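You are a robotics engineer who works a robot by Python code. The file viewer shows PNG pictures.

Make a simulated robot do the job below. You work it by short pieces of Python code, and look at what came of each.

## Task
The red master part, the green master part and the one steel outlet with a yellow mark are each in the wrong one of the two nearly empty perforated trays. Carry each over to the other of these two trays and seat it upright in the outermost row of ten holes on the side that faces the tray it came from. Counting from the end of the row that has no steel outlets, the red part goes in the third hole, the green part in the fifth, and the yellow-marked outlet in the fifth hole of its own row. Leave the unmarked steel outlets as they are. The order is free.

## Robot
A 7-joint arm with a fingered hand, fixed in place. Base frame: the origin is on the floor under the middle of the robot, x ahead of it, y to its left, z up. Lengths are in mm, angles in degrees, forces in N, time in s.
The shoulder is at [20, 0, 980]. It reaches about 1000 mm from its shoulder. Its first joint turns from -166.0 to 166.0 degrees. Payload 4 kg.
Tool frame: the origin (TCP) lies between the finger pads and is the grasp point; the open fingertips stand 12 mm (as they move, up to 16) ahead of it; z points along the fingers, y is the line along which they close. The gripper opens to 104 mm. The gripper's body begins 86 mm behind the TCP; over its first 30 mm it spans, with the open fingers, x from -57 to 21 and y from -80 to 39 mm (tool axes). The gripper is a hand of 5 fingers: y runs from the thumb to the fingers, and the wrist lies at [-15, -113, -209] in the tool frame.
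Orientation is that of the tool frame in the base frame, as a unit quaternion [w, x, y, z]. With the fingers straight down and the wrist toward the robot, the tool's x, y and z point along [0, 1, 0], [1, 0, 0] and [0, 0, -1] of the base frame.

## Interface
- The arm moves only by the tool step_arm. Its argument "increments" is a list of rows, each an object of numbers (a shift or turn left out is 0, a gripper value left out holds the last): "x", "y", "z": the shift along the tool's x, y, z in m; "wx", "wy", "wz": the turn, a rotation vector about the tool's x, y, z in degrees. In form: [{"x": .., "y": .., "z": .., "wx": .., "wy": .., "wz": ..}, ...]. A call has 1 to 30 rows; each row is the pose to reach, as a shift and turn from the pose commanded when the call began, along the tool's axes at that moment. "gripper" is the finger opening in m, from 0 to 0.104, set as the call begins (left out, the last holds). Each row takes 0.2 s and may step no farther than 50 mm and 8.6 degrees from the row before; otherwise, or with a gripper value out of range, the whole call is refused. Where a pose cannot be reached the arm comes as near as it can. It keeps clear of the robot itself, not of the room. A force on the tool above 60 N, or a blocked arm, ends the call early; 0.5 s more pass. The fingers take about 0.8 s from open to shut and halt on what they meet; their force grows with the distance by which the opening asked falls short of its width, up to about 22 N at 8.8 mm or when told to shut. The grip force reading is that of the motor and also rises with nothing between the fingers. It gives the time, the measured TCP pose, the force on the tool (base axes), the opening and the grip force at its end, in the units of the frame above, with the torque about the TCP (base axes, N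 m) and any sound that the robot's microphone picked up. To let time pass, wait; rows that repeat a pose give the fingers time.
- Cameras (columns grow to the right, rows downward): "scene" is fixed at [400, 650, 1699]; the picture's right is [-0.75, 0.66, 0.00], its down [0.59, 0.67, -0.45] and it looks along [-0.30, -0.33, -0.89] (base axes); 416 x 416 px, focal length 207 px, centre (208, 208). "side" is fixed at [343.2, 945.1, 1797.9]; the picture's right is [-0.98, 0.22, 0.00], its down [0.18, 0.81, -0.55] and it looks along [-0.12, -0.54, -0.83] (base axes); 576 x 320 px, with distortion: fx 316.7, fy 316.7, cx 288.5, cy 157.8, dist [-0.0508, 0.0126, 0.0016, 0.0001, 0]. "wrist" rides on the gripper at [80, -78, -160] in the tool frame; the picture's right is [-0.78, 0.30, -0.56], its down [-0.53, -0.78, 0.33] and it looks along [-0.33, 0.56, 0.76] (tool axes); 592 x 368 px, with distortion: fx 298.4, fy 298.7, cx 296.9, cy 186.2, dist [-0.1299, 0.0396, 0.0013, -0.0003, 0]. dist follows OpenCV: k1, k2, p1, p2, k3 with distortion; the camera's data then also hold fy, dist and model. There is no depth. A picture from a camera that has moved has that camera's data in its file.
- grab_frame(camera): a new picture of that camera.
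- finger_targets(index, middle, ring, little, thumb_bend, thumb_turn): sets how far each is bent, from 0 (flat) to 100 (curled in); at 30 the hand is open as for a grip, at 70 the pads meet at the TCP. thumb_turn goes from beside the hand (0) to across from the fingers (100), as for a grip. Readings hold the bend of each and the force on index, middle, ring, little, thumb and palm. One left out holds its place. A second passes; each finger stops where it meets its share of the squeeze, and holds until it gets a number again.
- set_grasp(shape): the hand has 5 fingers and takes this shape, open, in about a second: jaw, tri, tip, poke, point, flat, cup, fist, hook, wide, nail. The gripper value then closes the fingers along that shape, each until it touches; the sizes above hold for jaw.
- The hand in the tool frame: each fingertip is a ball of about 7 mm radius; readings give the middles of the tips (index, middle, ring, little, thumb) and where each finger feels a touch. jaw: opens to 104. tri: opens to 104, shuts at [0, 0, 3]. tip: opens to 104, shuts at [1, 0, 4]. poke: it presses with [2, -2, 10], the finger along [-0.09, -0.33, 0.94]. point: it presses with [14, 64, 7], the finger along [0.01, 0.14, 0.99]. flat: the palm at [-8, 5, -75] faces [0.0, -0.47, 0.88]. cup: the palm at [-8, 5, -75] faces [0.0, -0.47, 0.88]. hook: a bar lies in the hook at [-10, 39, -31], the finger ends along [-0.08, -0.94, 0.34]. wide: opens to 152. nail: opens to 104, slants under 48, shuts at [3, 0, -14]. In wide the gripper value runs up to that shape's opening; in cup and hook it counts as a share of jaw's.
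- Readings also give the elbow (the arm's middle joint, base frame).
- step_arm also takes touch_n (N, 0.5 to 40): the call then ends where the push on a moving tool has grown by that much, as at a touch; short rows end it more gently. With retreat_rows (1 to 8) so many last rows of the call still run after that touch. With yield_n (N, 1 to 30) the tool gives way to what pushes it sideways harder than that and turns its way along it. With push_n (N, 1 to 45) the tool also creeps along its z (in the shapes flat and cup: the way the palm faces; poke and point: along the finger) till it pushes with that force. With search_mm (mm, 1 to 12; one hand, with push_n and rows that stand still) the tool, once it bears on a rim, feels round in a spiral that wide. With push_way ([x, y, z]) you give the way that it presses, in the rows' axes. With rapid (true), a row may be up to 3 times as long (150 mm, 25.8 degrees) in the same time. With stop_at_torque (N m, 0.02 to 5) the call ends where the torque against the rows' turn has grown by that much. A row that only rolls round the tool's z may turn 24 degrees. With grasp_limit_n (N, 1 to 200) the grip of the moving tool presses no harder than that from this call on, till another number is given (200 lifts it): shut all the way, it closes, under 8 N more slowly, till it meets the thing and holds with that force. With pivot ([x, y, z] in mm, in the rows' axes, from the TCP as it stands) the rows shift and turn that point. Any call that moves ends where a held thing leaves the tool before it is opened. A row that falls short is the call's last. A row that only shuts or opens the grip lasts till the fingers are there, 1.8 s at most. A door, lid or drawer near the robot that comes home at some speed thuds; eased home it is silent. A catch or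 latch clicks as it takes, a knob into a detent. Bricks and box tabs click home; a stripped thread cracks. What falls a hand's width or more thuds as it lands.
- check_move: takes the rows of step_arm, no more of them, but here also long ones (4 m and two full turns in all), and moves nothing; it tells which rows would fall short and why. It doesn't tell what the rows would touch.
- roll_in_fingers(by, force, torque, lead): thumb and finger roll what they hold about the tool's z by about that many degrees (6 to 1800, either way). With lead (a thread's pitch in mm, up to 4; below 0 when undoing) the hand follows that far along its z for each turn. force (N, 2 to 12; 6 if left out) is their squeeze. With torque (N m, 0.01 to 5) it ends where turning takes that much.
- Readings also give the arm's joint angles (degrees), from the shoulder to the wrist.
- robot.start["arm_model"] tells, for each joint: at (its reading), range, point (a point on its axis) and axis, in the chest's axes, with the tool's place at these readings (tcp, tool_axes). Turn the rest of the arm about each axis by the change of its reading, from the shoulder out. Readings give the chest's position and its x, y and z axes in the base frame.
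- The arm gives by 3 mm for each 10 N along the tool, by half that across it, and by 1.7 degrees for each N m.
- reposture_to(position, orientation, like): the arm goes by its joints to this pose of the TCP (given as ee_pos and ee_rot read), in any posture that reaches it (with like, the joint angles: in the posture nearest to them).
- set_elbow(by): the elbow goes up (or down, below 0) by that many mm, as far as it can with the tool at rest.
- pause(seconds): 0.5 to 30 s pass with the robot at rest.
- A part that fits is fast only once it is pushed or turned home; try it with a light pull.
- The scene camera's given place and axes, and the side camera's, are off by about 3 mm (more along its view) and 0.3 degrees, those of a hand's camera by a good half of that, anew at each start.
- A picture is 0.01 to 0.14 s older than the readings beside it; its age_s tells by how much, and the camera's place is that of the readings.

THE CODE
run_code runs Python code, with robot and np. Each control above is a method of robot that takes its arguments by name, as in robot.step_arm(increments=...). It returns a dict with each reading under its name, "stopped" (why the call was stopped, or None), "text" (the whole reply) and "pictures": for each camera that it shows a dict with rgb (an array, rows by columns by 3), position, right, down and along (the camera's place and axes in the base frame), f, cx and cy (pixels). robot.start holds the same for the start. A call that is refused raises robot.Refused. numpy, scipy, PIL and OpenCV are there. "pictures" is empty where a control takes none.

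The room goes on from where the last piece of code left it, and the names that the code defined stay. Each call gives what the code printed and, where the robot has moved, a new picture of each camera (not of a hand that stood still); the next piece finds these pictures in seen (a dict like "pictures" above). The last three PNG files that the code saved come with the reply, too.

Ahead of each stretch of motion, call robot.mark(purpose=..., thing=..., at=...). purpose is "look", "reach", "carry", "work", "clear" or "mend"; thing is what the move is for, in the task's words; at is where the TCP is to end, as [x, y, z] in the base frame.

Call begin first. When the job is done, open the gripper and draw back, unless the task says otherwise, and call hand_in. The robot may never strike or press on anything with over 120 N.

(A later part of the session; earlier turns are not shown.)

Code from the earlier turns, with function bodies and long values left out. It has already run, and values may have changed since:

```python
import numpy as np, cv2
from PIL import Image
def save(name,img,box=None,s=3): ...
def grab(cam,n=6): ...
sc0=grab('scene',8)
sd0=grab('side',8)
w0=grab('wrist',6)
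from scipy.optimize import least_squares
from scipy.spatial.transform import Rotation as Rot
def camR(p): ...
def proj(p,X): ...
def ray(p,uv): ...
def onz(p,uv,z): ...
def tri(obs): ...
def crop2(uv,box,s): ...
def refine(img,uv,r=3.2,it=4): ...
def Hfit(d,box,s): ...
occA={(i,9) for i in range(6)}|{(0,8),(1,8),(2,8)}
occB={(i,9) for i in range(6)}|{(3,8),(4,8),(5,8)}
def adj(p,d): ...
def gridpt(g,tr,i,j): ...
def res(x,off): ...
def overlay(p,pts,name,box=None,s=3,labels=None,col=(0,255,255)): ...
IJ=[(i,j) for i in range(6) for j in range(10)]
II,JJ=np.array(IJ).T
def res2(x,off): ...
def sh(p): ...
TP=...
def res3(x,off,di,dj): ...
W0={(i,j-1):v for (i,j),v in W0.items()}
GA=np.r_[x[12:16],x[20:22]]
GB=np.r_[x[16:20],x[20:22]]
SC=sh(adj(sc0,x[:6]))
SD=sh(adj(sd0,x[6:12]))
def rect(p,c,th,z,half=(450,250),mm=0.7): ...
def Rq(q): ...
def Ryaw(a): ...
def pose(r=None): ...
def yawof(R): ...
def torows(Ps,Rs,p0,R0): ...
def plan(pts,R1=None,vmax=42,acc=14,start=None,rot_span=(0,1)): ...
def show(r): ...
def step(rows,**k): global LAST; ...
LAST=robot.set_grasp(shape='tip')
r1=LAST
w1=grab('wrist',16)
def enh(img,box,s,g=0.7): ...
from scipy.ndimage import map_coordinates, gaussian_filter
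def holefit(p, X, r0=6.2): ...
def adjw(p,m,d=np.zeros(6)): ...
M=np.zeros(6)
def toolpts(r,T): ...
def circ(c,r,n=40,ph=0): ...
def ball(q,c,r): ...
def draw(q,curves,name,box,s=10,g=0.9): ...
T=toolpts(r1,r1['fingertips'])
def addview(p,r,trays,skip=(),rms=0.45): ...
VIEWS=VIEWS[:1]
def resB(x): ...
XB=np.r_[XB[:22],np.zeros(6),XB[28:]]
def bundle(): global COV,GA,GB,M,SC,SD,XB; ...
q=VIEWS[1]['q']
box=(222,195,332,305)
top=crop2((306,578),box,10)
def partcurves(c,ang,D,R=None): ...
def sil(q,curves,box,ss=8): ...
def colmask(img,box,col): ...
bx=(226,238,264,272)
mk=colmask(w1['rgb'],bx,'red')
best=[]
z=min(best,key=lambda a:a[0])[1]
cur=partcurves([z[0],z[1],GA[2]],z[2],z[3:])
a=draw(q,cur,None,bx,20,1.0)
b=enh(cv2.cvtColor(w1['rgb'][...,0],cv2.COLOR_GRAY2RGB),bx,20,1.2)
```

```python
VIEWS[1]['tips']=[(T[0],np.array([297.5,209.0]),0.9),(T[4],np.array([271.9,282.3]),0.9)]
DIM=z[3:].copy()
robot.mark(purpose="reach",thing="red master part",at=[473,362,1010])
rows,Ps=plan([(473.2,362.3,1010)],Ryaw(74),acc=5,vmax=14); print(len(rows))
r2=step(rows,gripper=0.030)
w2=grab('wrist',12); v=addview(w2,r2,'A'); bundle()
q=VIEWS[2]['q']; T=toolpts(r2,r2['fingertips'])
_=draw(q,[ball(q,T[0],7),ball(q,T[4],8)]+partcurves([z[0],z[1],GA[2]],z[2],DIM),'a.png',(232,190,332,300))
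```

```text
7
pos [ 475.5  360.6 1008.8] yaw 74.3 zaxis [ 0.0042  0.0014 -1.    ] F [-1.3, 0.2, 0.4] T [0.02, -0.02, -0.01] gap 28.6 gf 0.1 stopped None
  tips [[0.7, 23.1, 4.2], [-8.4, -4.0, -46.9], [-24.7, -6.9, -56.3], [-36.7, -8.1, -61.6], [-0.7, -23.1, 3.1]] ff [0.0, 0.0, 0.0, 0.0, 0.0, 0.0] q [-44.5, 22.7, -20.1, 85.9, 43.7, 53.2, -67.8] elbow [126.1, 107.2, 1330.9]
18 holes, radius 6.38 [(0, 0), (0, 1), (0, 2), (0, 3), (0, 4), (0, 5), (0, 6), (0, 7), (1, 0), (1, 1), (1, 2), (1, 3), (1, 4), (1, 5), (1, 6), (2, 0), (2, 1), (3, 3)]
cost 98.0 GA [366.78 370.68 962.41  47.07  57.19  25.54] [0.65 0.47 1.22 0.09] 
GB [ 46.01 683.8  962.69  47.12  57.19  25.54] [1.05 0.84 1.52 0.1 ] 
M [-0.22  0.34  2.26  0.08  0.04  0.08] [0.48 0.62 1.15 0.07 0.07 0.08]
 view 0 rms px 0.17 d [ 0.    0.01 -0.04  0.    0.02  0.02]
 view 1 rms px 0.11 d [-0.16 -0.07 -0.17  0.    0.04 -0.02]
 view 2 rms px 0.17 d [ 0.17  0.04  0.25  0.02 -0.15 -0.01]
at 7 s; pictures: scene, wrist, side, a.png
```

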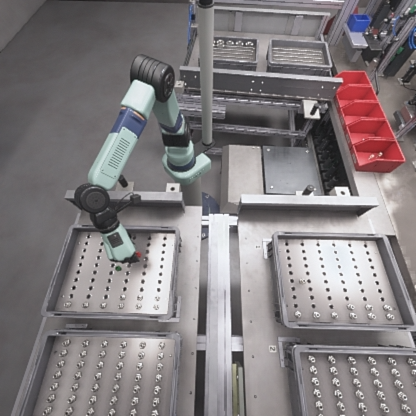

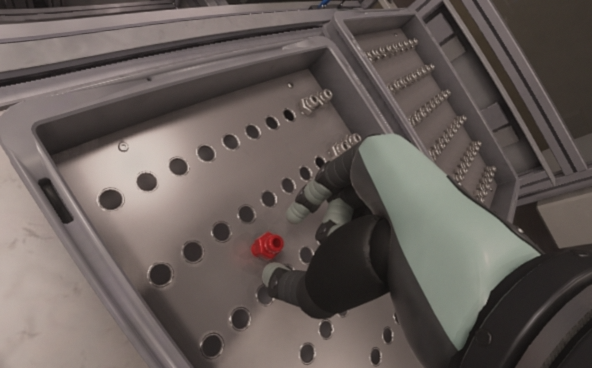

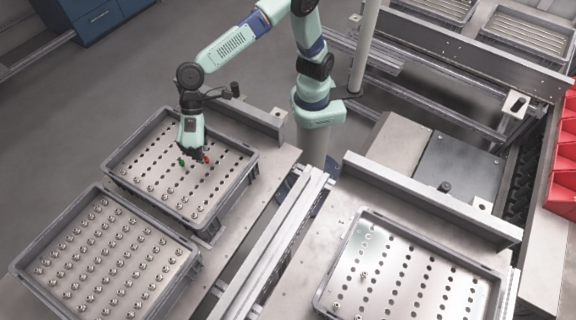

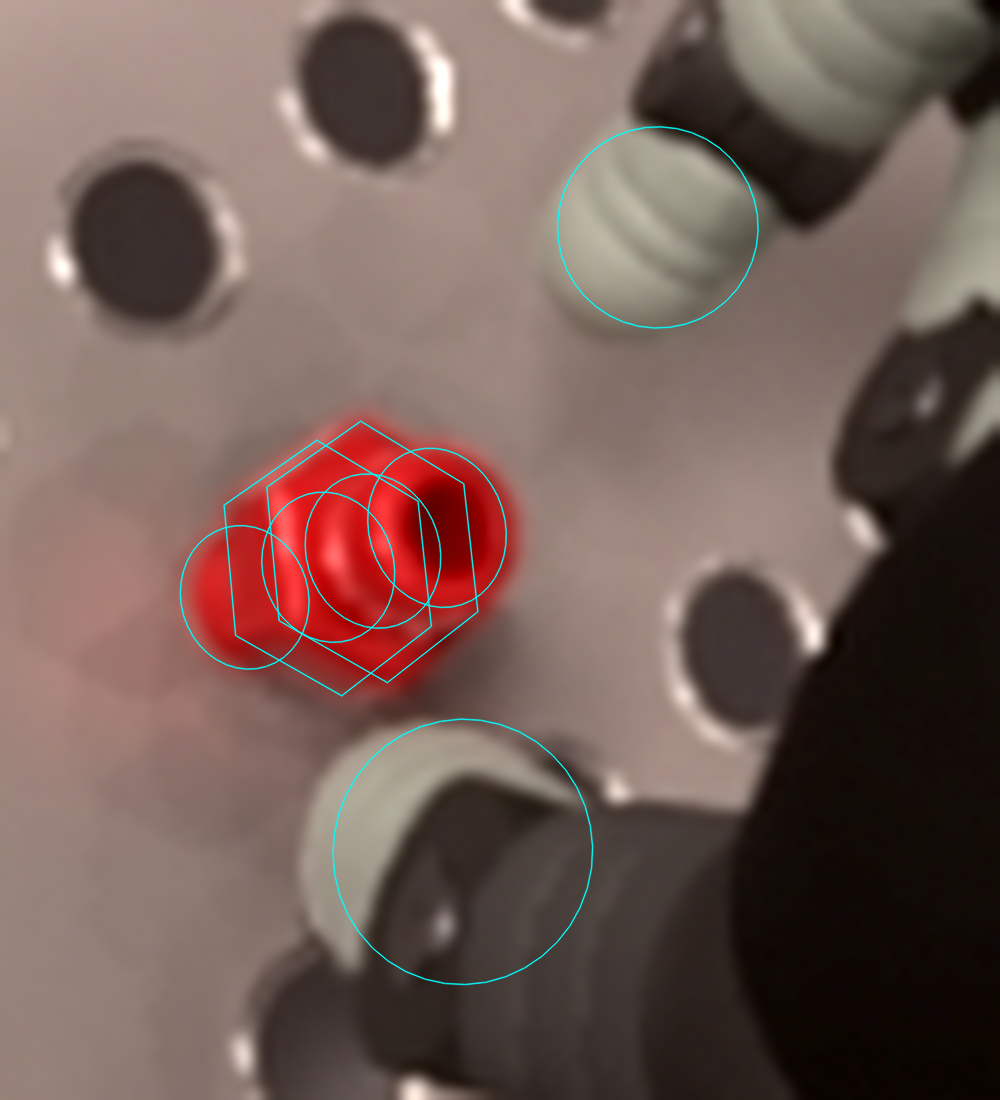

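```python
DS=np.array([.6,.6,.6,.15,.15,.15])
def resB(x):
    r=[res(x[:22],0.5)]; G={'A':np.r_[x[12:16],x[20:22]],'B':np.r_[x[16:20],x[20:22]]}; m=x[22:28]
    r.append(m/[1.7,1.7,2.2,.17,.17,.17]); n0=28+3*len(TP)
    for k,V in enumerate(VIEWS):
        d=x[n0+6*k:n0+6*k+6]; q=adjw(V['p'],m,d); r.append(d/DS)
        for tr in 'AB':
            o=[a for a in V['obs'] if a[0]==tr]
            if o: r.append(((proj(q,gridpt(G[tr],tr,[a[1] for a in o],[a[2] for a in o]))-np.array([a[3] for a in o]))/V['sig']).ravel())
        for X,uv,s in V['tips']: r.append((proj(adjw(V['p'],m),X)[0]-uv)/s)
        if k==0:
            C={'sc':sh(adj(sc0,x[:6])),'sd':sh(adj(sd0,x[6:12])),'w':q}
            for n,t in enumerate(TP):
                for c,uv in t: r.append((proj(C[c],x[28+3*n:31+3*n])[0]-uv)/0.5)
    return np.concatenate(r)
bundle()
def camtool(V):
    p,R=pose(V['r']); return R.inv().apply(V['p']['position']-p), R.inv().apply(camR(V['p']))
for V in VIEWS: a,b=camtool(V); print(a.round(2),b.round(4).tolist())
CT=np.mean([camtool(V)[0] for V in VIEWS],0); CR=np.mean([camtool(V)[1] for V in VIEWS],0)
def toolcam(V,m=None):
    p=dict(V['p']); p['position']=CT.copy(); p['right'],p['down'],p['along']=CR; return adjw(p,M if m is None else m)
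ims=[]
for V in VIEWS[1:]:
    q=toolcam(V); T=np.array(V['r']['fingertips']); print(proj(q,T[[0,4]]))
    ims.append(draw(q,[ball(q,T[0],7),ball(q,T[4],8)],None,(245,190,320,300),10,0.8))
Image.fromarray(np.hstack(ims)).save('a.png')
```

```text
cost 92.0 GA [366.82 371.1  962.82  46.99  57.11  25.51] [1.04 0.62 1.69 0.13] 
GB [ 46.85 684.23 963.09  47.04  57.11  25.51] [1.39 1.03 1.92 0.14] 
M [-0.45  0.    2.25  0.06 -0.02  0.03] [0.53 0.67 1.62 0.1  0.1  0.12]
 view 0 rms px 0.16 d [ 0.11 -0.03 -0.1   0.01  0.07  0.06]
 view 1 rms px 0.11 d [-0.23 -0.25 -0.25  0.03  0.04 -0.05]
 view 2 rms px 0.17 d [ 0.13  0.16  0.25 -0.   -0.19 -0.05]
[  79.1   -80.36 -160.97] [[-0.7767, 0.2935, -0.5572], [-0.534, -0.776, 0.3356], [-0.3339, 0.5583, 0.7595]]
[  79.48  -78.37 -160.59] [[-0.7757, 0.2953, -0.5578], [-0.5355, -0.7757, 0.334], [-0.334, 0.5578, 0.7598]]
[  81.38  -79.22 -161.8 ] [[-0.7772, 0.2974, -0.5545], [-0.5349, -0.7764, 0.3333], [-0.3314, 0.5557, 0.7625]]
[[298.0801909  208.09923031]
 [273.28730351 281.30151667]]
[[296.67769145 211.60879603]
 [277.19440724 274.26637571]]
at 7 s; pictures: a.png
```

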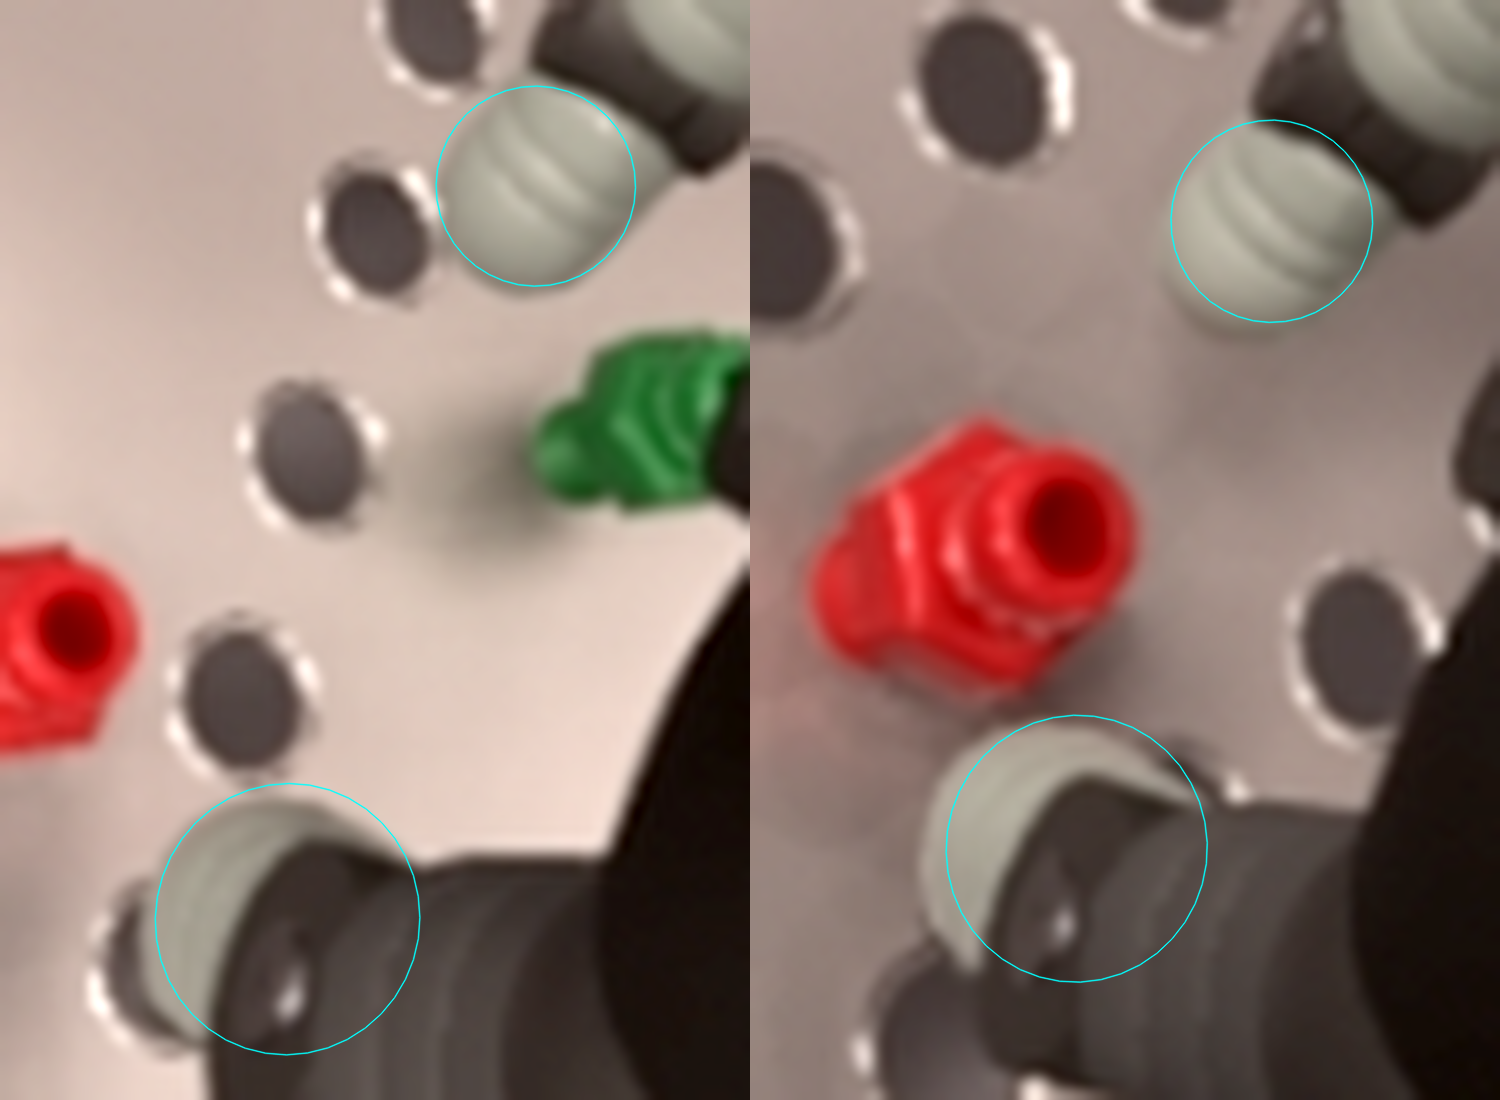

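```python
def apply(c,row):
    p,R=c; return p+R.apply(np.array([row.get('x',0),row.get('y',0),row.get('z',0)])*1000), R*Rot.from_rotvec(np.radians([row.get('wx',0),row.get('wy',0),row.get('wz',0)]))
c0=(np.array([-101.2,338.7,1134.0]),Ryaw(0))
rA=plan([(170,410,1120),(400,380,1078),(471,362,1052)],Ryaw(42),start=(np.array([-100.6,339.1,1133.1]),pose(robot.start)[1]))[0][-1]
c1=apply(c0,rA); c2=apply(c1,rows[-1])
for V,c in zip(VIEWS,(c0,c1,c2)):
    V['c']=c; p,R=pose(V['r'])
    print('cmd',c[0].round(2),'read-cmd',(p-c[0]).round(2),np.degrees((R*c[1].inv()).as_rotvec()).round(2))
    print('   cam in cmd tool',c[1].inv().apply(V['p']['position']-c[0]).round(2),c[1].inv().apply(camR(V['p'])).round(4).tolist())
    print('   fitted cam in cmd tool',c[1].inv().apply(V['q']['position']-c[0]).round(2),c[1].inv().apply(camR(V['q'])).round(4).tolist())
    print('   fitted cam in read tool',R.inv().apply(V['q']['position']-p).round(2),R.inv().apply(camR(V['q'])).round(4).tolist())
for k in range(2):
    r=robot.grab_frame(camera='wrist'); print(r['text'], r['pictures']['wrist']['position'])
```

```text
cmd [-101.2  338.7 1134. ] read-cmd [ 0.7  0.4 -0.9] [0.   0.16 0.  ]
   cam in cmd tool [  79.5  -79.2 -160.3] [[-0.7767, 0.2951, -0.5564], [-0.534, -0.7769, 0.3334], [-0.3339, 0.5561, 0.7611]]
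   fitted cam in cmd tool [  79.07  -77.97 -158.24] [[-0.7761, 0.2969, -0.5564], [-0.5349, -0.7772, 0.3314], [-0.334, 0.5548, 0.762]]
   fitted cam in read tool [  78.67  -79.12 -158.91] [[-0.7761, 0.2953, -0.5572], [-0.5349, -0.7763, 0.3335], [-0.334, 0.5569, 0.7604]]
cmd [ 470.63  361.6  1054.52] read-cmd [-0.83  0.3   0.08] [ 0.05  0.27 -0.26]
   cam in cmd tool [  80.01  -77.95 -161.2 ] [[-0.7791, 0.2934, -0.554], [-0.5307, -0.7791, 0.3338], [-0.3337, 0.554, 0.7627]]
   fitted cam in cmd tool [  79.58  -77.18 -158.99] [[-0.7794, 0.2931, -0.5538], [-0.5298, -0.7801, 0.3328], [-0.3344, 0.5528, 0.7632]]
   fitted cam in read tool [  79.04  -77.59 -158.39] [[-0.776, 0.295, -0.5575], [-0.5346, -0.7766, 0.3331], [-0.3347, 0.5566, 0.7604]]
cmd [ 474.23  361.98 1009.93] read-cmd [ 1.27 -1.38 -1.13] [ 0.13  0.02 -0.  ]
   cam in cmd tool [  79.63  -80.53 -160.58] [[-0.7778, 0.2962, -0.5543], [-0.5345, -0.7758, 0.3354], [-0.3307, 0.5572, 0.7617]]
   fitted cam in cmd tool [  79.15  -79.21 -158.87] [[-0.7758, 0.2953, -0.5576], [-0.535, -0.7764, 0.3332], [-0.3345, 0.5568, 0.7603]]
   fitted cam in read tool [  80.9   -77.91 -160.09] [[-0.7752, 0.2965, -0.5577], [-0.5354, -0.777, 0.3311], [-0.3352, 0.5553, 0.7611]]
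taken [ 375.   306.2 1170.1]
taken [ 375.   306.2 1170.1]
at 7 s; pictures: none, as the robot has not moved
```

```python
CTf=np.mean([V['c'][1].inv().apply(V['q']['position']-V['c'][0]) for V in VIEWS]+[pose(V['r'])[1].inv().apply(V['q']['position']-pose(V['r'])[0]) for V in VIEWS],0)
CRf=np.mean([pose(V['r'])[1].inv().apply(camR(V['q'])) for V in VIEWS],0); U,_,Vt=np.linalg.svd(CRf); CRf=U@Vt
print(CTf,CRf.round(4))
def truetool(q):
    R=Rot.from_matrix(camR(q).T@CRf); return q['position']-R.apply(CTf),R
def tcam(p):
    q=sh(p); q['position']=CTf.copy(); q['right'],q['down'],q['along']=CRf; return q
def fitpart(items,col,z0,free_dim=False):
    mks=[colmask(q['rgb'],bx,col) for q,bx in items]
    def f(z):
        D=z[3:] if free_dim else DIM
        return np.concatenate([(sil(q,partcurves([z[0],z[1],ZP],z[2],D),bx)-mk).ravel() for (q,bx),mk in zip(items,mks)])
    z0=np.array(z0,float); o=least_squares(lambda d:f(z0+d-100),np.full(len(z0),100.),diff_step=0.002,loss='soft_l1',f_scale=0.3); return z0+o.x-100,o.cost
ZP=GA[2]
zr,c=fitpart([(VIEWS[1]['q'],(226,238,264,272)),(VIEWS[2]['q'],(246,226,290,262))],'red',np.r_[473.5,362.2,14,DIM],True); print(zr.round(2),c)
print(tri([(VIEWS[1]['q'],top),(VIEWS[2]['q'],crop2((449,530),(232,190),10))]))
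pt,Rt=truetool(VIEWS[2]['q']); print('true tool',pt,yawof(Rt),Rt.as_matrix()[:,2])
print('part top in tool',Rt.inv().apply(np.array([zr[0],zr[1],ZP+zr[8]])-pt))
ims=[]
for V in VIEWS[1:]:
    q=tcam(V['p']); T=np.array(V['r']['fingertips']); pt_,Rt_=truetool(V['q'])
    ims.append(draw(q,[ball(q,T[0],7),ball(q,T[4],8)]+[Rt_.inv().apply(a-pt_) for a in partcurves([zr[0],zr[1],ZP],zr[2],zr[3:])],None,(240,190,315,300),10,0.8))
Image.fromarray(np.hstack(ims)).save('a.png')
```

```text
[  79.40069958  -78.16449152 -158.91589391] [[-0.7758  0.2956 -0.5575]
 [-0.535  -0.7766  0.3326]
 [-0.3347  0.5563  0.7606]]
[473.7  362.44  16.55   5.34  14.55  16.43  21.     5.81  29.37] 3.617465397119522
(array([474.13767409, 362.51392081, 992.0447991 ]), [array([ 0.1 , -0.03]), array([-0.12, -0.03])])
true tool [ 474.18671308  361.02149205 1009.93195857] 74.26853915199509 [ 4.68161708e-03 -1.17163169e-04 -9.99989034e-01]
part top in tool [ 0.92832981  1.21156791 17.73678237]
at 7 s; pictures: a.png
```

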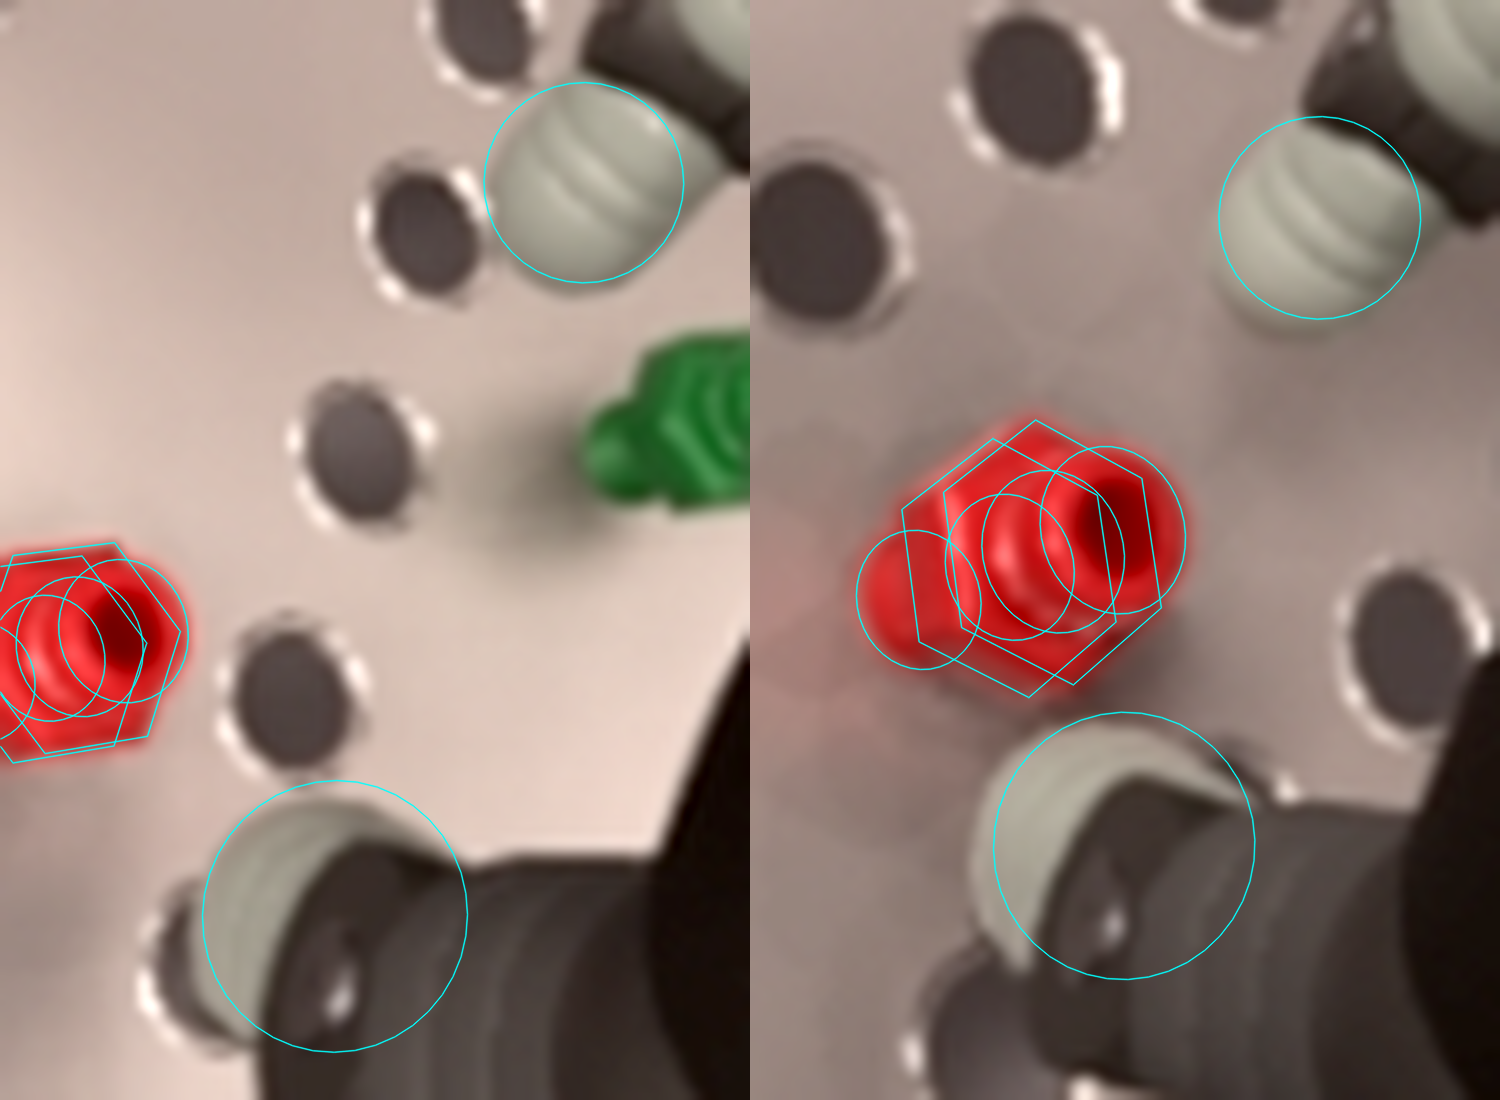

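```python
DIM=zr[3:].copy(); CMD=c2
def step(rows,**k):
    global LAST,CMD
    LAST=robot.step_arm(increments=rows,**k); show(LAST)
    if LAST['stopped'] is None and not any(a in k for a in ('push_n','yield_n')): CMD=apply(CMD,rows[-1])
    else: print(LAST['text']); CMD=pose(LAST)
    return LAST
def rel(d,n):
    f=(1-np.cos(np.pi*(np.arange(n)+1)/n))/2
    return [dict(x=float(d[0]*a/1000),y=float(d[1]*a/1000),z=float(d[2]*a/1000)) for a in f]
def pnp(p,tr,skip=(),q0=None,verbose=True):
    # camera pose from the hole grid, with the reading as a weak prior
    q=q0 or adjw(p,M); G=GA if tr=='A' else GB; X=[];UV=[]
    for i,j in IJ:
        if (i,j) in (occA if tr=='A' else occB) or (i,j) in skip: continue
        P_=gridpt(G,tr,i,j); c=camR(q)@(P_-q['position'])
        if c[2]<50 or abs(c[0]/c[2])>1.1 or abs(c[1]/c[2])>0.7: continue
        h=holefit(q,P_)
        if h is not None and h[2]<0.45 and 5.8<h[1]<7.0 and np.linalg.norm(h[0]-P_)<4: X.append(P_); UV.append(proj(q,h[0])[0])
    X=np.array(X);UV=np.array(UV)
    o=least_squares(lambda d:np.r_[((proj(adjw(p,M,d),X)-UV)/0.2).ravel(),d/[1,1,1,.2,.2,.2]],np.zeros(6),loss='soft_l1')
    q=adjw(p,M,o.x); pt,Rt=truetool(q)
    if verbose: print(len(X),'holes rms',np.sqrt(((proj(q,X)-UV)**2).mean()).round(2),'d',o.x.round(2),'true tool',pt.round(2),'yaw %.2f'%yawof(Rt),Rt.as_matrix()[:,2].round(4),'cmd',CMD[0].round(2))
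    return q
robot.mark(purpose="reach",thing="red master part",at=[474,363,993])
r3=step(rel((0.2,1.8,17.2),4),gripper=0.023)
w3=grab('wrist',10); q3=pnp(w3,'A'); pt,Rt=truetool(q3)
print('part top in tool',Rt.inv().apply(np.array([zr[0],zr[1],ZP+zr[8]])-pt))
T=pt+Rt.apply(np.array(r3['fingertips']))
_=draw(q3,[ball(q3,T[0],7),ball(q3,T[4],8)]+partcurves([zr[0],zr[1],ZP],zr[2],DIM),'a.png',(240,195,325,295),10,0.8)
```

```text
pos [474.8 363.1 992.1] yaw 74.3 zaxis [ 0.0023  0.0017 -1.    ] F [1.1, -0.1, 1.0] T [0.01, -0.03, -0.04] gap 24.3 gf 0.1 stopped None
  tips [[-0.2, 17.9, 3.8], [-8.4, -4.0, -46.9], [-24.7, -6.9, -56.3], [-36.7, -8.1, -61.6], [0.0, -18.4, 2.8]] ff [0.0, 0.1, 0.0, 0.1, 0.0, 0.1] q [-44.0, 23.8, -19.3, 87.2, 44.9, 51.2, -69.4] elbow [129.7, 107.6, 1329.3]
15 holes rms 0.13 d [-0.71  0.06 -0.22 -0.14 -0.28 -0.08] true tool [474.8  363.3  991.88] yaw 74.24 [ 0.0054 -0.0031 -1.    ] cmd [474.61 363.75 992.73]
part top in tool [ 0.81908686 -1.123579   -0.31549348]
at 8 s; pictures: scene, wrist, side, a.png
```

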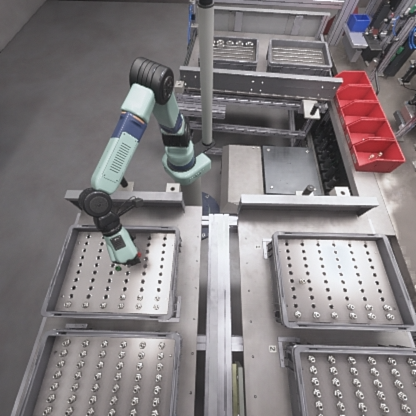

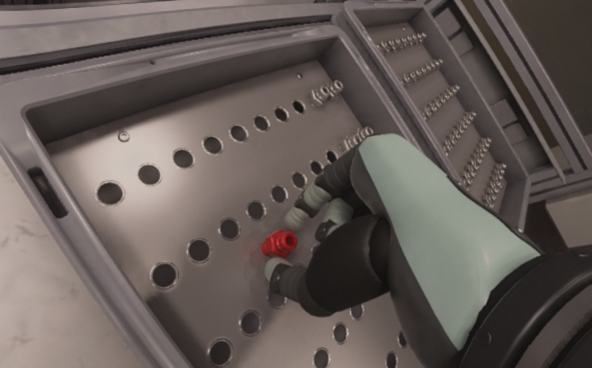

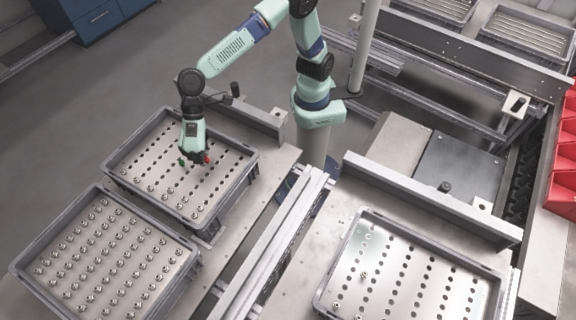

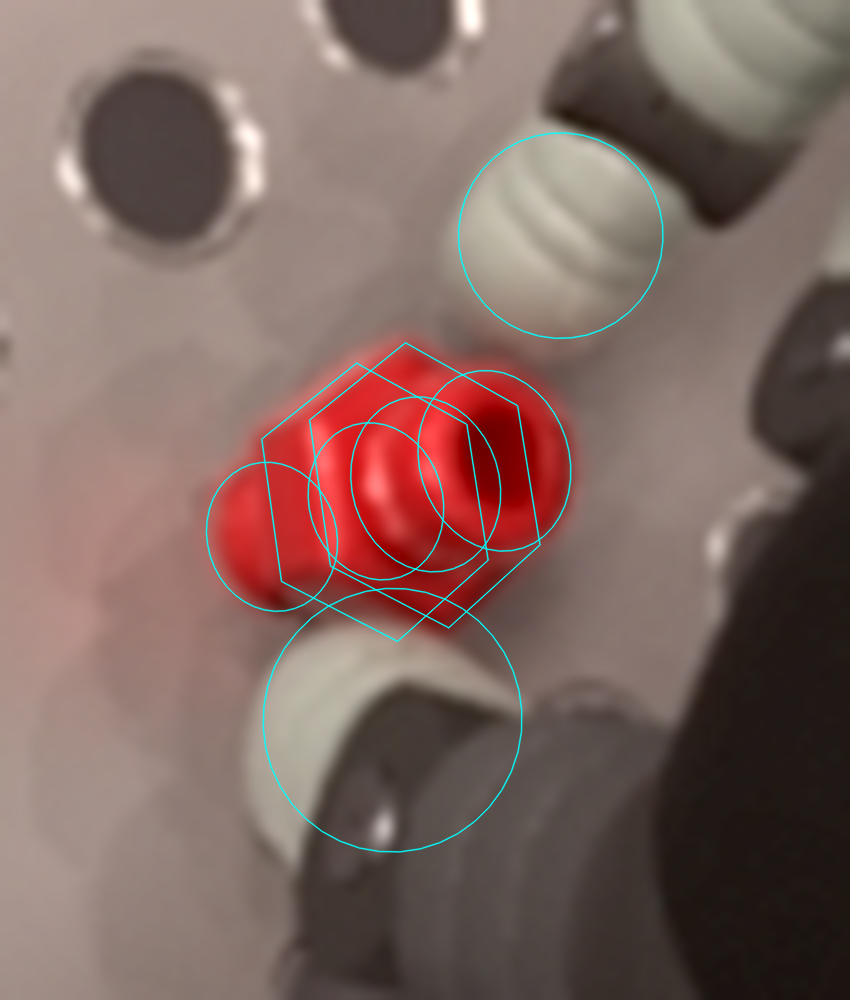

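```python
robot.mark(purpose="reach",thing="red master part",at=[474,363,993])
r4=step([dict(x=0)],gripper=0.0,grasp_limit_n=7)
print(r4['text'])
w4=grab('wrist',10); q4=pnp(w4,'A'); pt,Rt=truetool(q4)
T=pt+Rt.apply(np.array(r4['fingertips']))
_=draw(q4,[ball(q4,T[0],7),ball(q4,T[4],8)]+partcurves([zr[0],zr[1],ZP],zr[2],DIM),'a.png',(240,195,325,295),10,0.8)
```

```text
pos [474.8 363.2 991.9] yaw 74.3 zaxis [ 0.0023  0.0017 -1.    ] F [0.1, 0.2, 0.2] T [-0.02, -0.01, 0.01] gap 14.5 gf 6.7 stopped None
  tips [[0.6, 12.4, 3.7], [-8.8, -4.6, -51.9], [-24.7, -8.1, -61.3], [-36.9, -7.8, -67.1], [0.3, -15.2, 3.0]] ff [5.4, 0.0, 0.0, 0.1, 5.4, 0.0] q [-44.0, 23.8, -19.2, 87.2, 44.9, 51.1, -69.5] elbow [129.7, 107.6, 1329.3]
time_s: 9.7
ee_pos: [474.8, 363.2, 991.9]
ee_rot: [0.001, 0.137, 0.991, 0.001]
contact_force: [0.1, 0.2, 0.2]
mean force: [0.03, -0.15, -0.06]
ft_torque: [-0.02, -0.01, 0.01]
finger_gap: 14.5
gripper_force: 6.7
shape: tip
bend: [65.0, 96.0, 99.0, 100.0, 64.0, 100.0]
finger forces: [5.4, 0.0, 0.0, 0.1, 5.4, 0.0]
fingertips: [[0.6, 12.4, 3.7], [-8.8, -4.6, -51.9], [-24.7, -8.1, -61.3], [-36.9, -7.8, -67.1], [0.3, -15.2, 3.0]]
touch: [[1.0, 6.7, 3.8], -, -, -, [0.2, -9.0, 2.7]]
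joint angles: [-44.0, 23.8, -19.2, 87.2, 44.9, 51.1, -69.5]
elbow: [129.7, 107.6, 1329.3]
joints allow a turn about the tool's z of: [170.0, -100.0]
chest position: [0.4, -1.0, 979.4]
chest axes: [[1.0, 0.0, 0.0], [0.0, 1.0, 0.0], [0.0, 0.0, 1.0]]
16 holes rms 0.19 d [-0.23 -0.3  -0.42 -0.04 -0.16 -0.04] true tool [474.98 363.41 991.43] yaw 74.26 [ 3.7e-03 -9.0e-04 -1.0e+00] cmd [474.61 363.75 992.73]
at 10 s; pictures: scene, wrist, side, a.png
```

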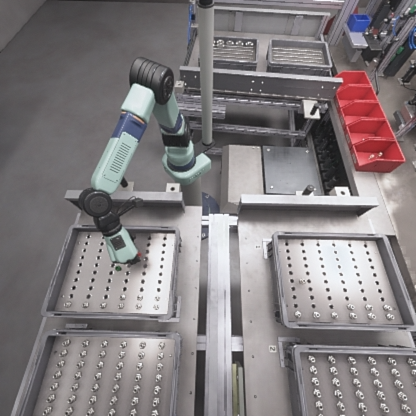

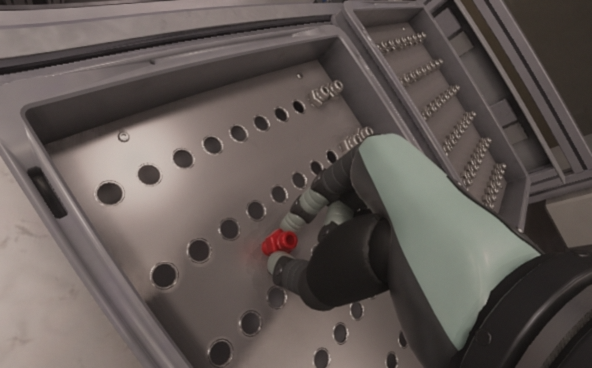

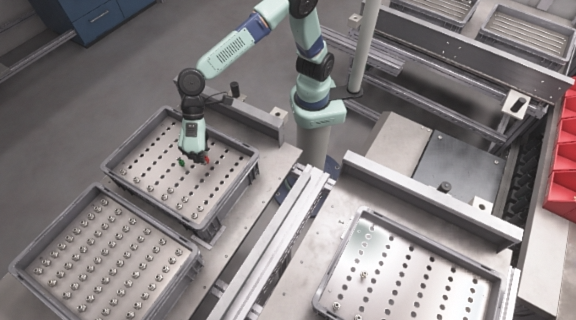

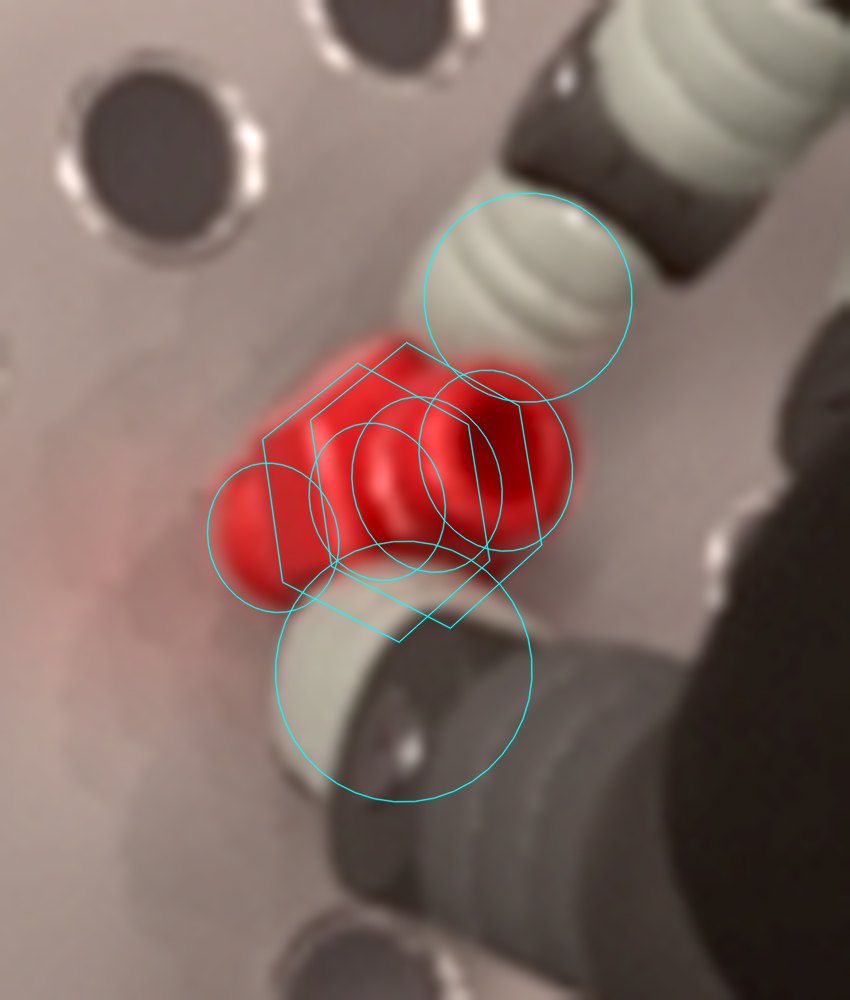

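```python
q=tcam(w4)
for name,uv in [('thumb nail',(283,270)),('thumb ip',(300,277)),('thumb out',(296,295)),('thumb out2',(312,314)),('index dip',(299,211)),('index pip',(322,185))]:
    d=ray(q,uv)[0]; t=-q['position'][0]/d[0]; print(name,(q['position']+t*d).round(1))
hB2=gridpt(GB,'B',0,2); print(hB2)
Rt_=Ryaw(76); tgt=hB2-Rt_.apply([0.8,-0.7,29])+[0,0,11]; print(tgt)
p0=CMD[0]
rows,Ps=plan([p0+[0,0,25],p0+[-25,28,62],(290,560,1066),tgt+[30,-22,52],tgt+[0,0,18],tgt],Rt_,start=CMD,acc=9,vmax=44,rot_span=(0.1,0.85))
print(len(rows),Ps.round(0).tolist()); print(robot.check_move(increments=rows)['text'])
```

```text
thumb nail [  0.  -21.7  -4.2]
thumb ip [  0.  -28.3 -25.4]
thumb out [  0.  -38.3 -27. ]
thumb out2 [  0.  -48.2 -45. ]
index dip [ 0. 23.  2.]
index pip [  0.   37.7 -17.6]
[ 81.62934601 721.57535569 963.08991408]
[  82.57492792  722.06102519 1003.08991408]
19 [[475.0, 364.0, 998.0], [475.0, 364.0, 1012.0], [470.0, 368.0, 1033.0], [454.0, 387.0, 1053.0], [428.0, 416.0, 1058.0], [399.0, 448.0, 1062.0], [371.0, 479.0, 1064.0], [341.0, 510.0, 1065.0], [311.0, 540.0, 1066.0], [280.0, 569.0, 1066.0], [247.0, 597.0, 1065.0], [214.0, 623.0, 1064.0], [180.0, 649.0, 1063.0], [146.0, 675.0, 1060.0], [114.0, 699.0, 1055.0], [92.0, 715.0, 1041.0], [83.0, 722.0, 1022.0], [83.0, 722.0, 1008.0], [83.0, 722.0, 1003.0]]
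every row is in reach
fingertips at the last pose, as now bent (base frame): [[85.0, 735.0, 999.0], [90.0, 716.0, 1055.0], [105.0, 708.0, 1064.0], [116.0, 706.0, 1070.0], [79.0, 707.0, 1000.0]]
at 10 s; pictures: scene, wrist, side
```

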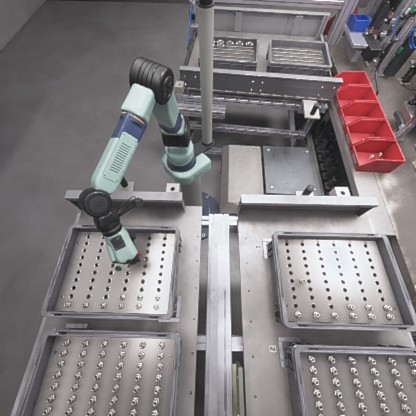

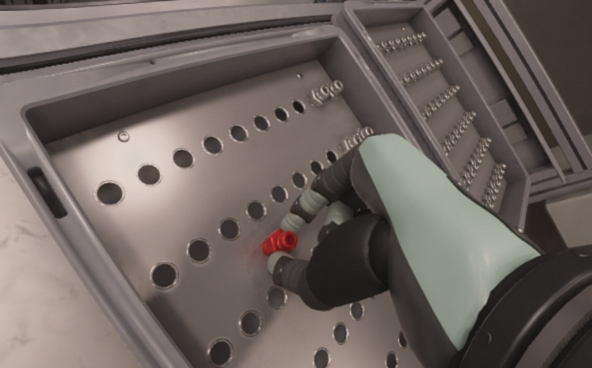

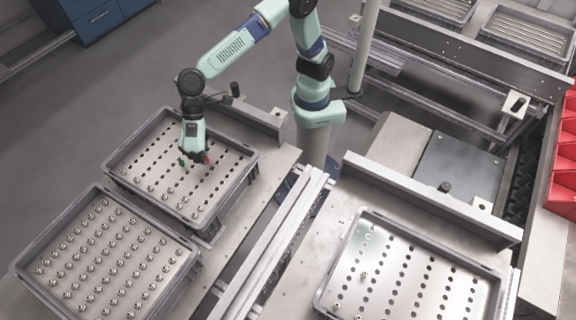

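```python
tgt=tgt+[0,0,2]; 
rows,Ps=plan([p0+[0,0,25],p0+[-25,28,62],(290,560,1066),tgt+[30,-22,52],tgt+[0,0,18],tgt],Rt_,start=CMD,acc=9,vmax=44,rot_span=(0.1,0.85))
robot.mark(purpose="carry",thing="red master part",at=[82,722,978])
r5=step(rows,grasp_limit_n=10); print(r5['text'])
w5=grab('wrist',12); q5=pnp(w5,'B')
overlay(q5,gridpt(GB,'B',II,JJ),'a.png',None,2.5,[f'{i}{j}' for i,j in IJ])
pt4,Rt4=truetool(q4); PIH=[Rt4.inv().apply(a-pt4) for a in partcurves([zr[0],zr[1],ZP],zr[2],DIM)]
pt,Rt=truetool(q5)
_=draw(q5,[pt+Rt.apply(a) for a in PIH]+[circ(hB2,6.4)],'b.png',(230,195,325,295),10,0.8)
```

```text
pos [  82.7  721.8 1005.1] yaw 76.1 zaxis [ 0.0022  0.0017 -1.    ] F [-0.5, 0.3, -0.1] T [0.02, 0.01, 0.04] gap 12.9 gf 9.9 stopped None
  tips [[0.6, 12.4, 3.7], [-8.6, -3.1, -57.8], [-25.1, -5.2, -65.4], [-36.8, -6.7, -70.2], [1.5, -14.6, 3.4]] ff [8.5, 0.1, 0.0, 0.0, 8.2, 0.0] q [-97.6, 39.8, -22.9, 61.6, 13.4, 44.0, 1.9] elbow [-12.8, 241.2, 1272.0]
time_s: 14.0
ee_pos: [82.7, 721.8, 1005.1]
ee_rot: [0.001, 0.121, 0.993, 0.001]
contact_force: [-0.5, 0.3, -0.1]
ft_torque: [0.02, 0.01, 0.04]
finger_gap: 12.9
gripper_force: 9.9
shape: tip
bend: [65.0, 100.0, 100.0, 100.0, 65.0, 100.0]
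finger forces: [8.5, 0.1, 0.0, 0.0, 8.2, 0.0]
fingertips: [[0.6, 12.4, 3.7], [-8.6, -3.1, -57.8], [-25.1, -5.2, -65.4], [-36.8, -6.7, -70.2], [1.5, -14.6, 3.4]]
touch: [[1.4, 8.2, 3.6], -, -, -, [1.4, -9.1, 4.8]]
joint angles: [-97.6, 39.8, -22.9, 61.6, 13.4, 44.0, 1.9]
elbow: [-12.8, 241.2, 1272.0]
joints allow a turn about the tool's z of: [80.0, -80.0]
chest position: [0.4, -1.0, 979.4]
chest axes: [[1.0, 0.0, 0.0], [0.0, 1.0, 0.0], [0.0, 0.0, 1.0]]
22 holes rms 0.12 d [-0.09 -0.74  0.85  0.01 -0.08  0.05] true tool [  82.01  721.85 1005.1 ] yaw 76.12 [ 0.0038  0.0011 -1.    ] cmd [  82.57  722.06 1005.09]
at 14 s; pictures: scene, wrist, side, a.png, b.png
```

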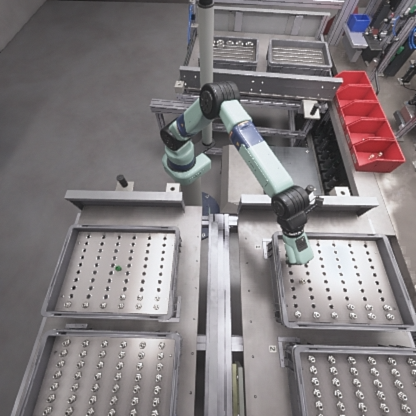

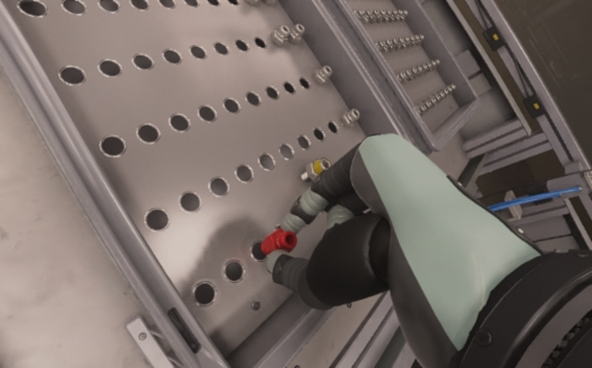

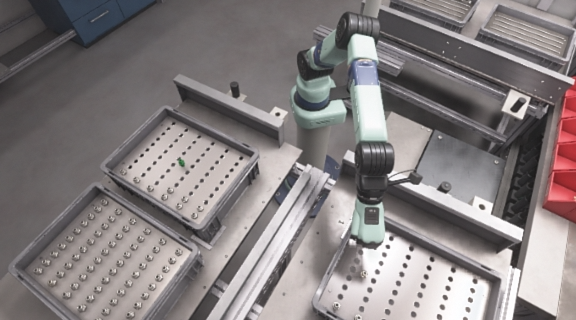

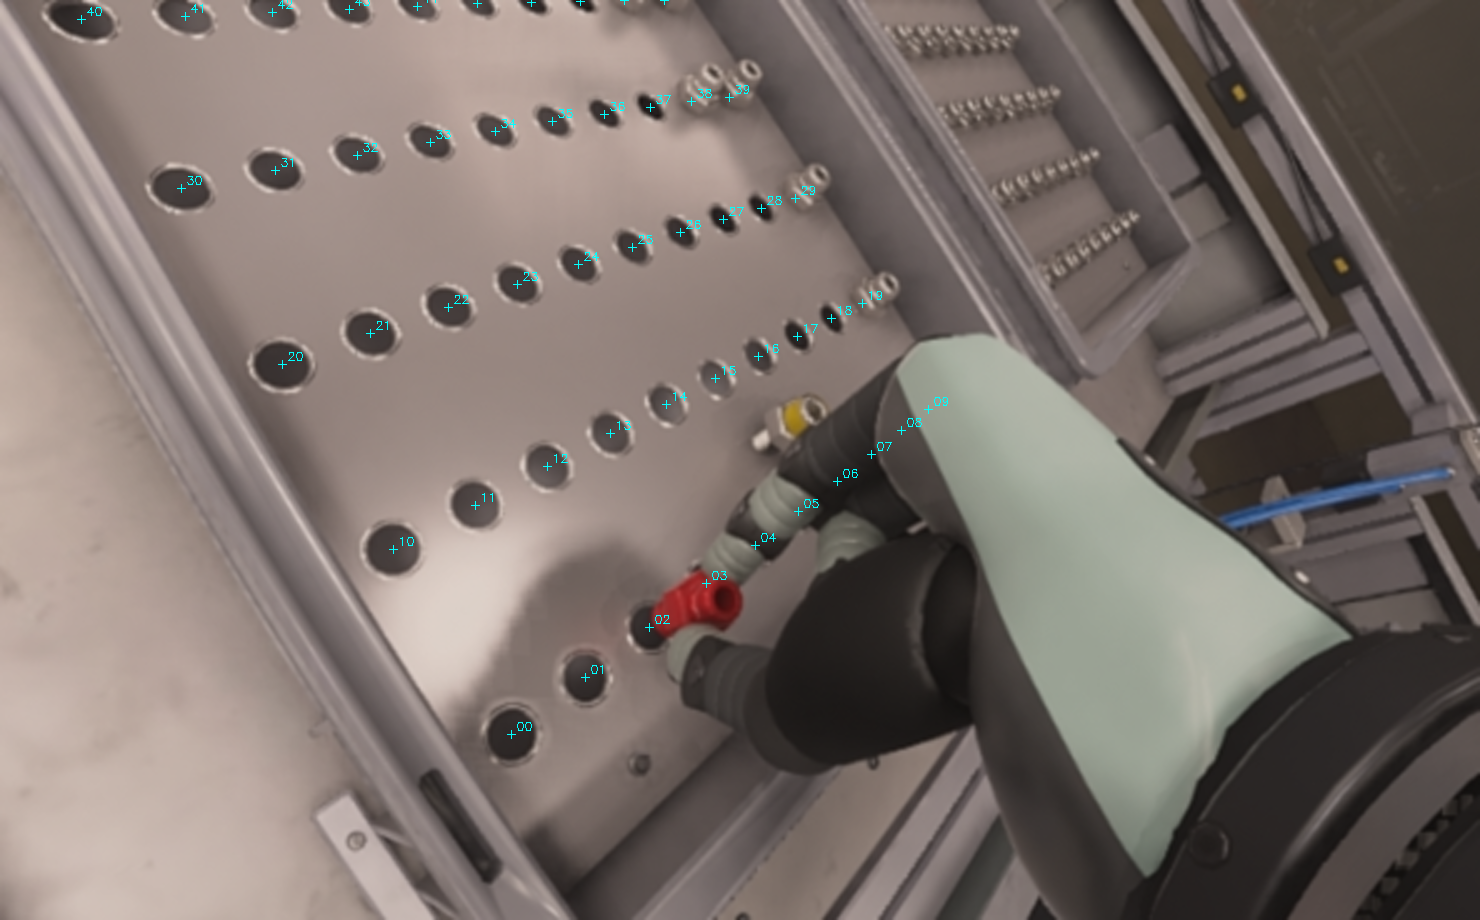

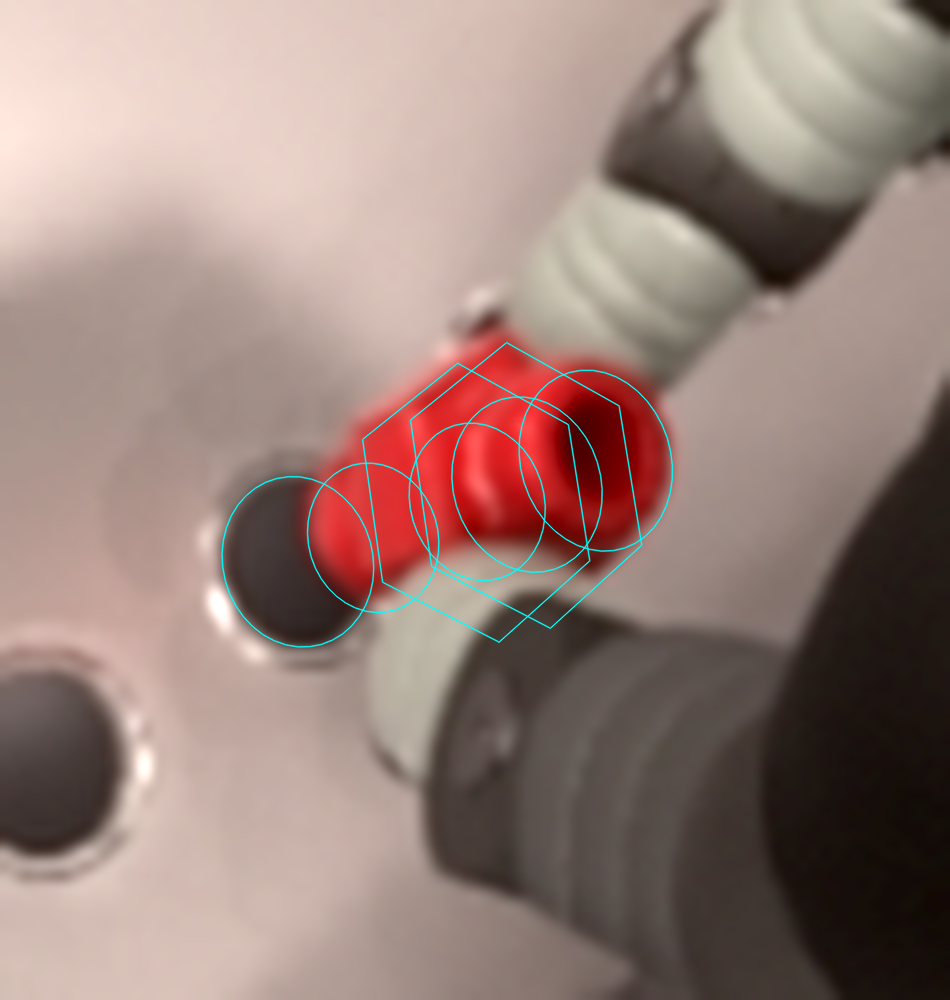

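```python
def ballmask(q,cs,box,ss=4):
    h,w=box[3]-box[1],box[2]-box[0]; im=np.zeros((h*ss,w*ss),np.uint8)
    for c,r in cs:
        uv=(proj(q,ball(q,np.array(c,float),r))-np.array(box[:2])+0.5)*ss-0.5; cv2.fillConvexPoly(im,np.round(uv).astype(np.int32),255)
    return cv2.resize(im,(w,h),interpolation=cv2.INTER_AREA)>10
FLIP=Rot.from_matrix(np.diag([-1.,1,-1]))
def inhand(p,r,col,zb,ang0,tilt=True):
    # pose of the held part in the tool frame: foot centre (x,y,zb), tilts, hexagon angle
    q=tcam(p); bx=(255,222,305,262); mk=colmask(p['rgb'],bx,col); T=r['fingertips']
    ok=~ballmask(q,[(np.array(T[4])+[0,-0.7,0.5],9.0)],bx)
    def cur(z): return partcurves([z[0],z[1],zb],z[2],DIM,Rot.from_rotvec(np.radians([z[3],z[4],0]))*FLIP)
    f=lambda z:np.r_[((sil(q,cur(z),bx)-mk)*ok).ravel(),z[3:5]*(0.02 if tilt else 3)]
    z0=np.array([0.8,-0.7,ang0,0,0]); o=least_squares(lambda d:f(z0+d-100),np.full(5,100.),diff_step=0.002,loss='soft_l1',f_scale=0.3); z=z0+o.x-100
    return z,cur(z),o.cost
ims=[]
for p,r,zb in ((w3,r3,29.0),(w4,r4,28.8),(w5,r5,28.8)):
    for tl in (False,True):
        z_,cur,c=inhand(p,r,'red',zb,32,tl); print(z_.round(2),round(c,2))
    ims.append(draw(tcam(p),cur,None,(255,215,305,270),10,0.8))
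Image.fromarray(np.hstack(ims)).save('a.png')
pt3,Rt3=truetool(q3); print('foot in tool at w3',Rt3.inv().apply(np.array([zr[0],zr[1],ZP])-pt3),' w4',Rt4.inv().apply(np.array([zr[0],zr[1],ZP])-pt4))
print('hole in tool',Rt.inv().apply(hB2-pt),'down in tool',Rt.inv().apply([0,0,-1]))
for j in (0,1): h=holefit(q5,gridpt(GB,'B',0,j)); print(h[0]-gridpt(GB,'B',0,j),h[1:])
```

```text
[ 8.600e-01 -7.600e-01  3.262e+01 -2.000e-02  5.000e-02] 2.51
[ 1.01 -0.7  32.36 -0.24  0.56] 2.46
[ 0.98 -0.58 35.67 -0.    0.05] 2.27
[ 1.1  -0.61 37.05  0.1   0.52] 2.22
[ 1.500e+00 -7.300e-01  3.271e+01 -2.000e-02  2.000e-02] 1.89
[ 1.58 -0.64 33.21 -0.31  0.32] 1.87
foot in tool at w3 [ 0.99751627 -1.08049762 29.05568406]  w4 [ 1.06989402 -1.28788449 28.60230518]
hole in tool [ 0.45135258 -0.4378258  42.01180445] down in tool [ 0.00343132 -0.00196555  0.99999218]
[-0.0186711  -0.19656499  0.        ] (np.float64(6.487572318119725), np.float64(0.10080281226793082))
[ 0.11033031 -0.19255416  0.        ] (np.float64(6.333593436923335), np.float64(0.1255614191751195))
at 14 s; pictures: a.png
```

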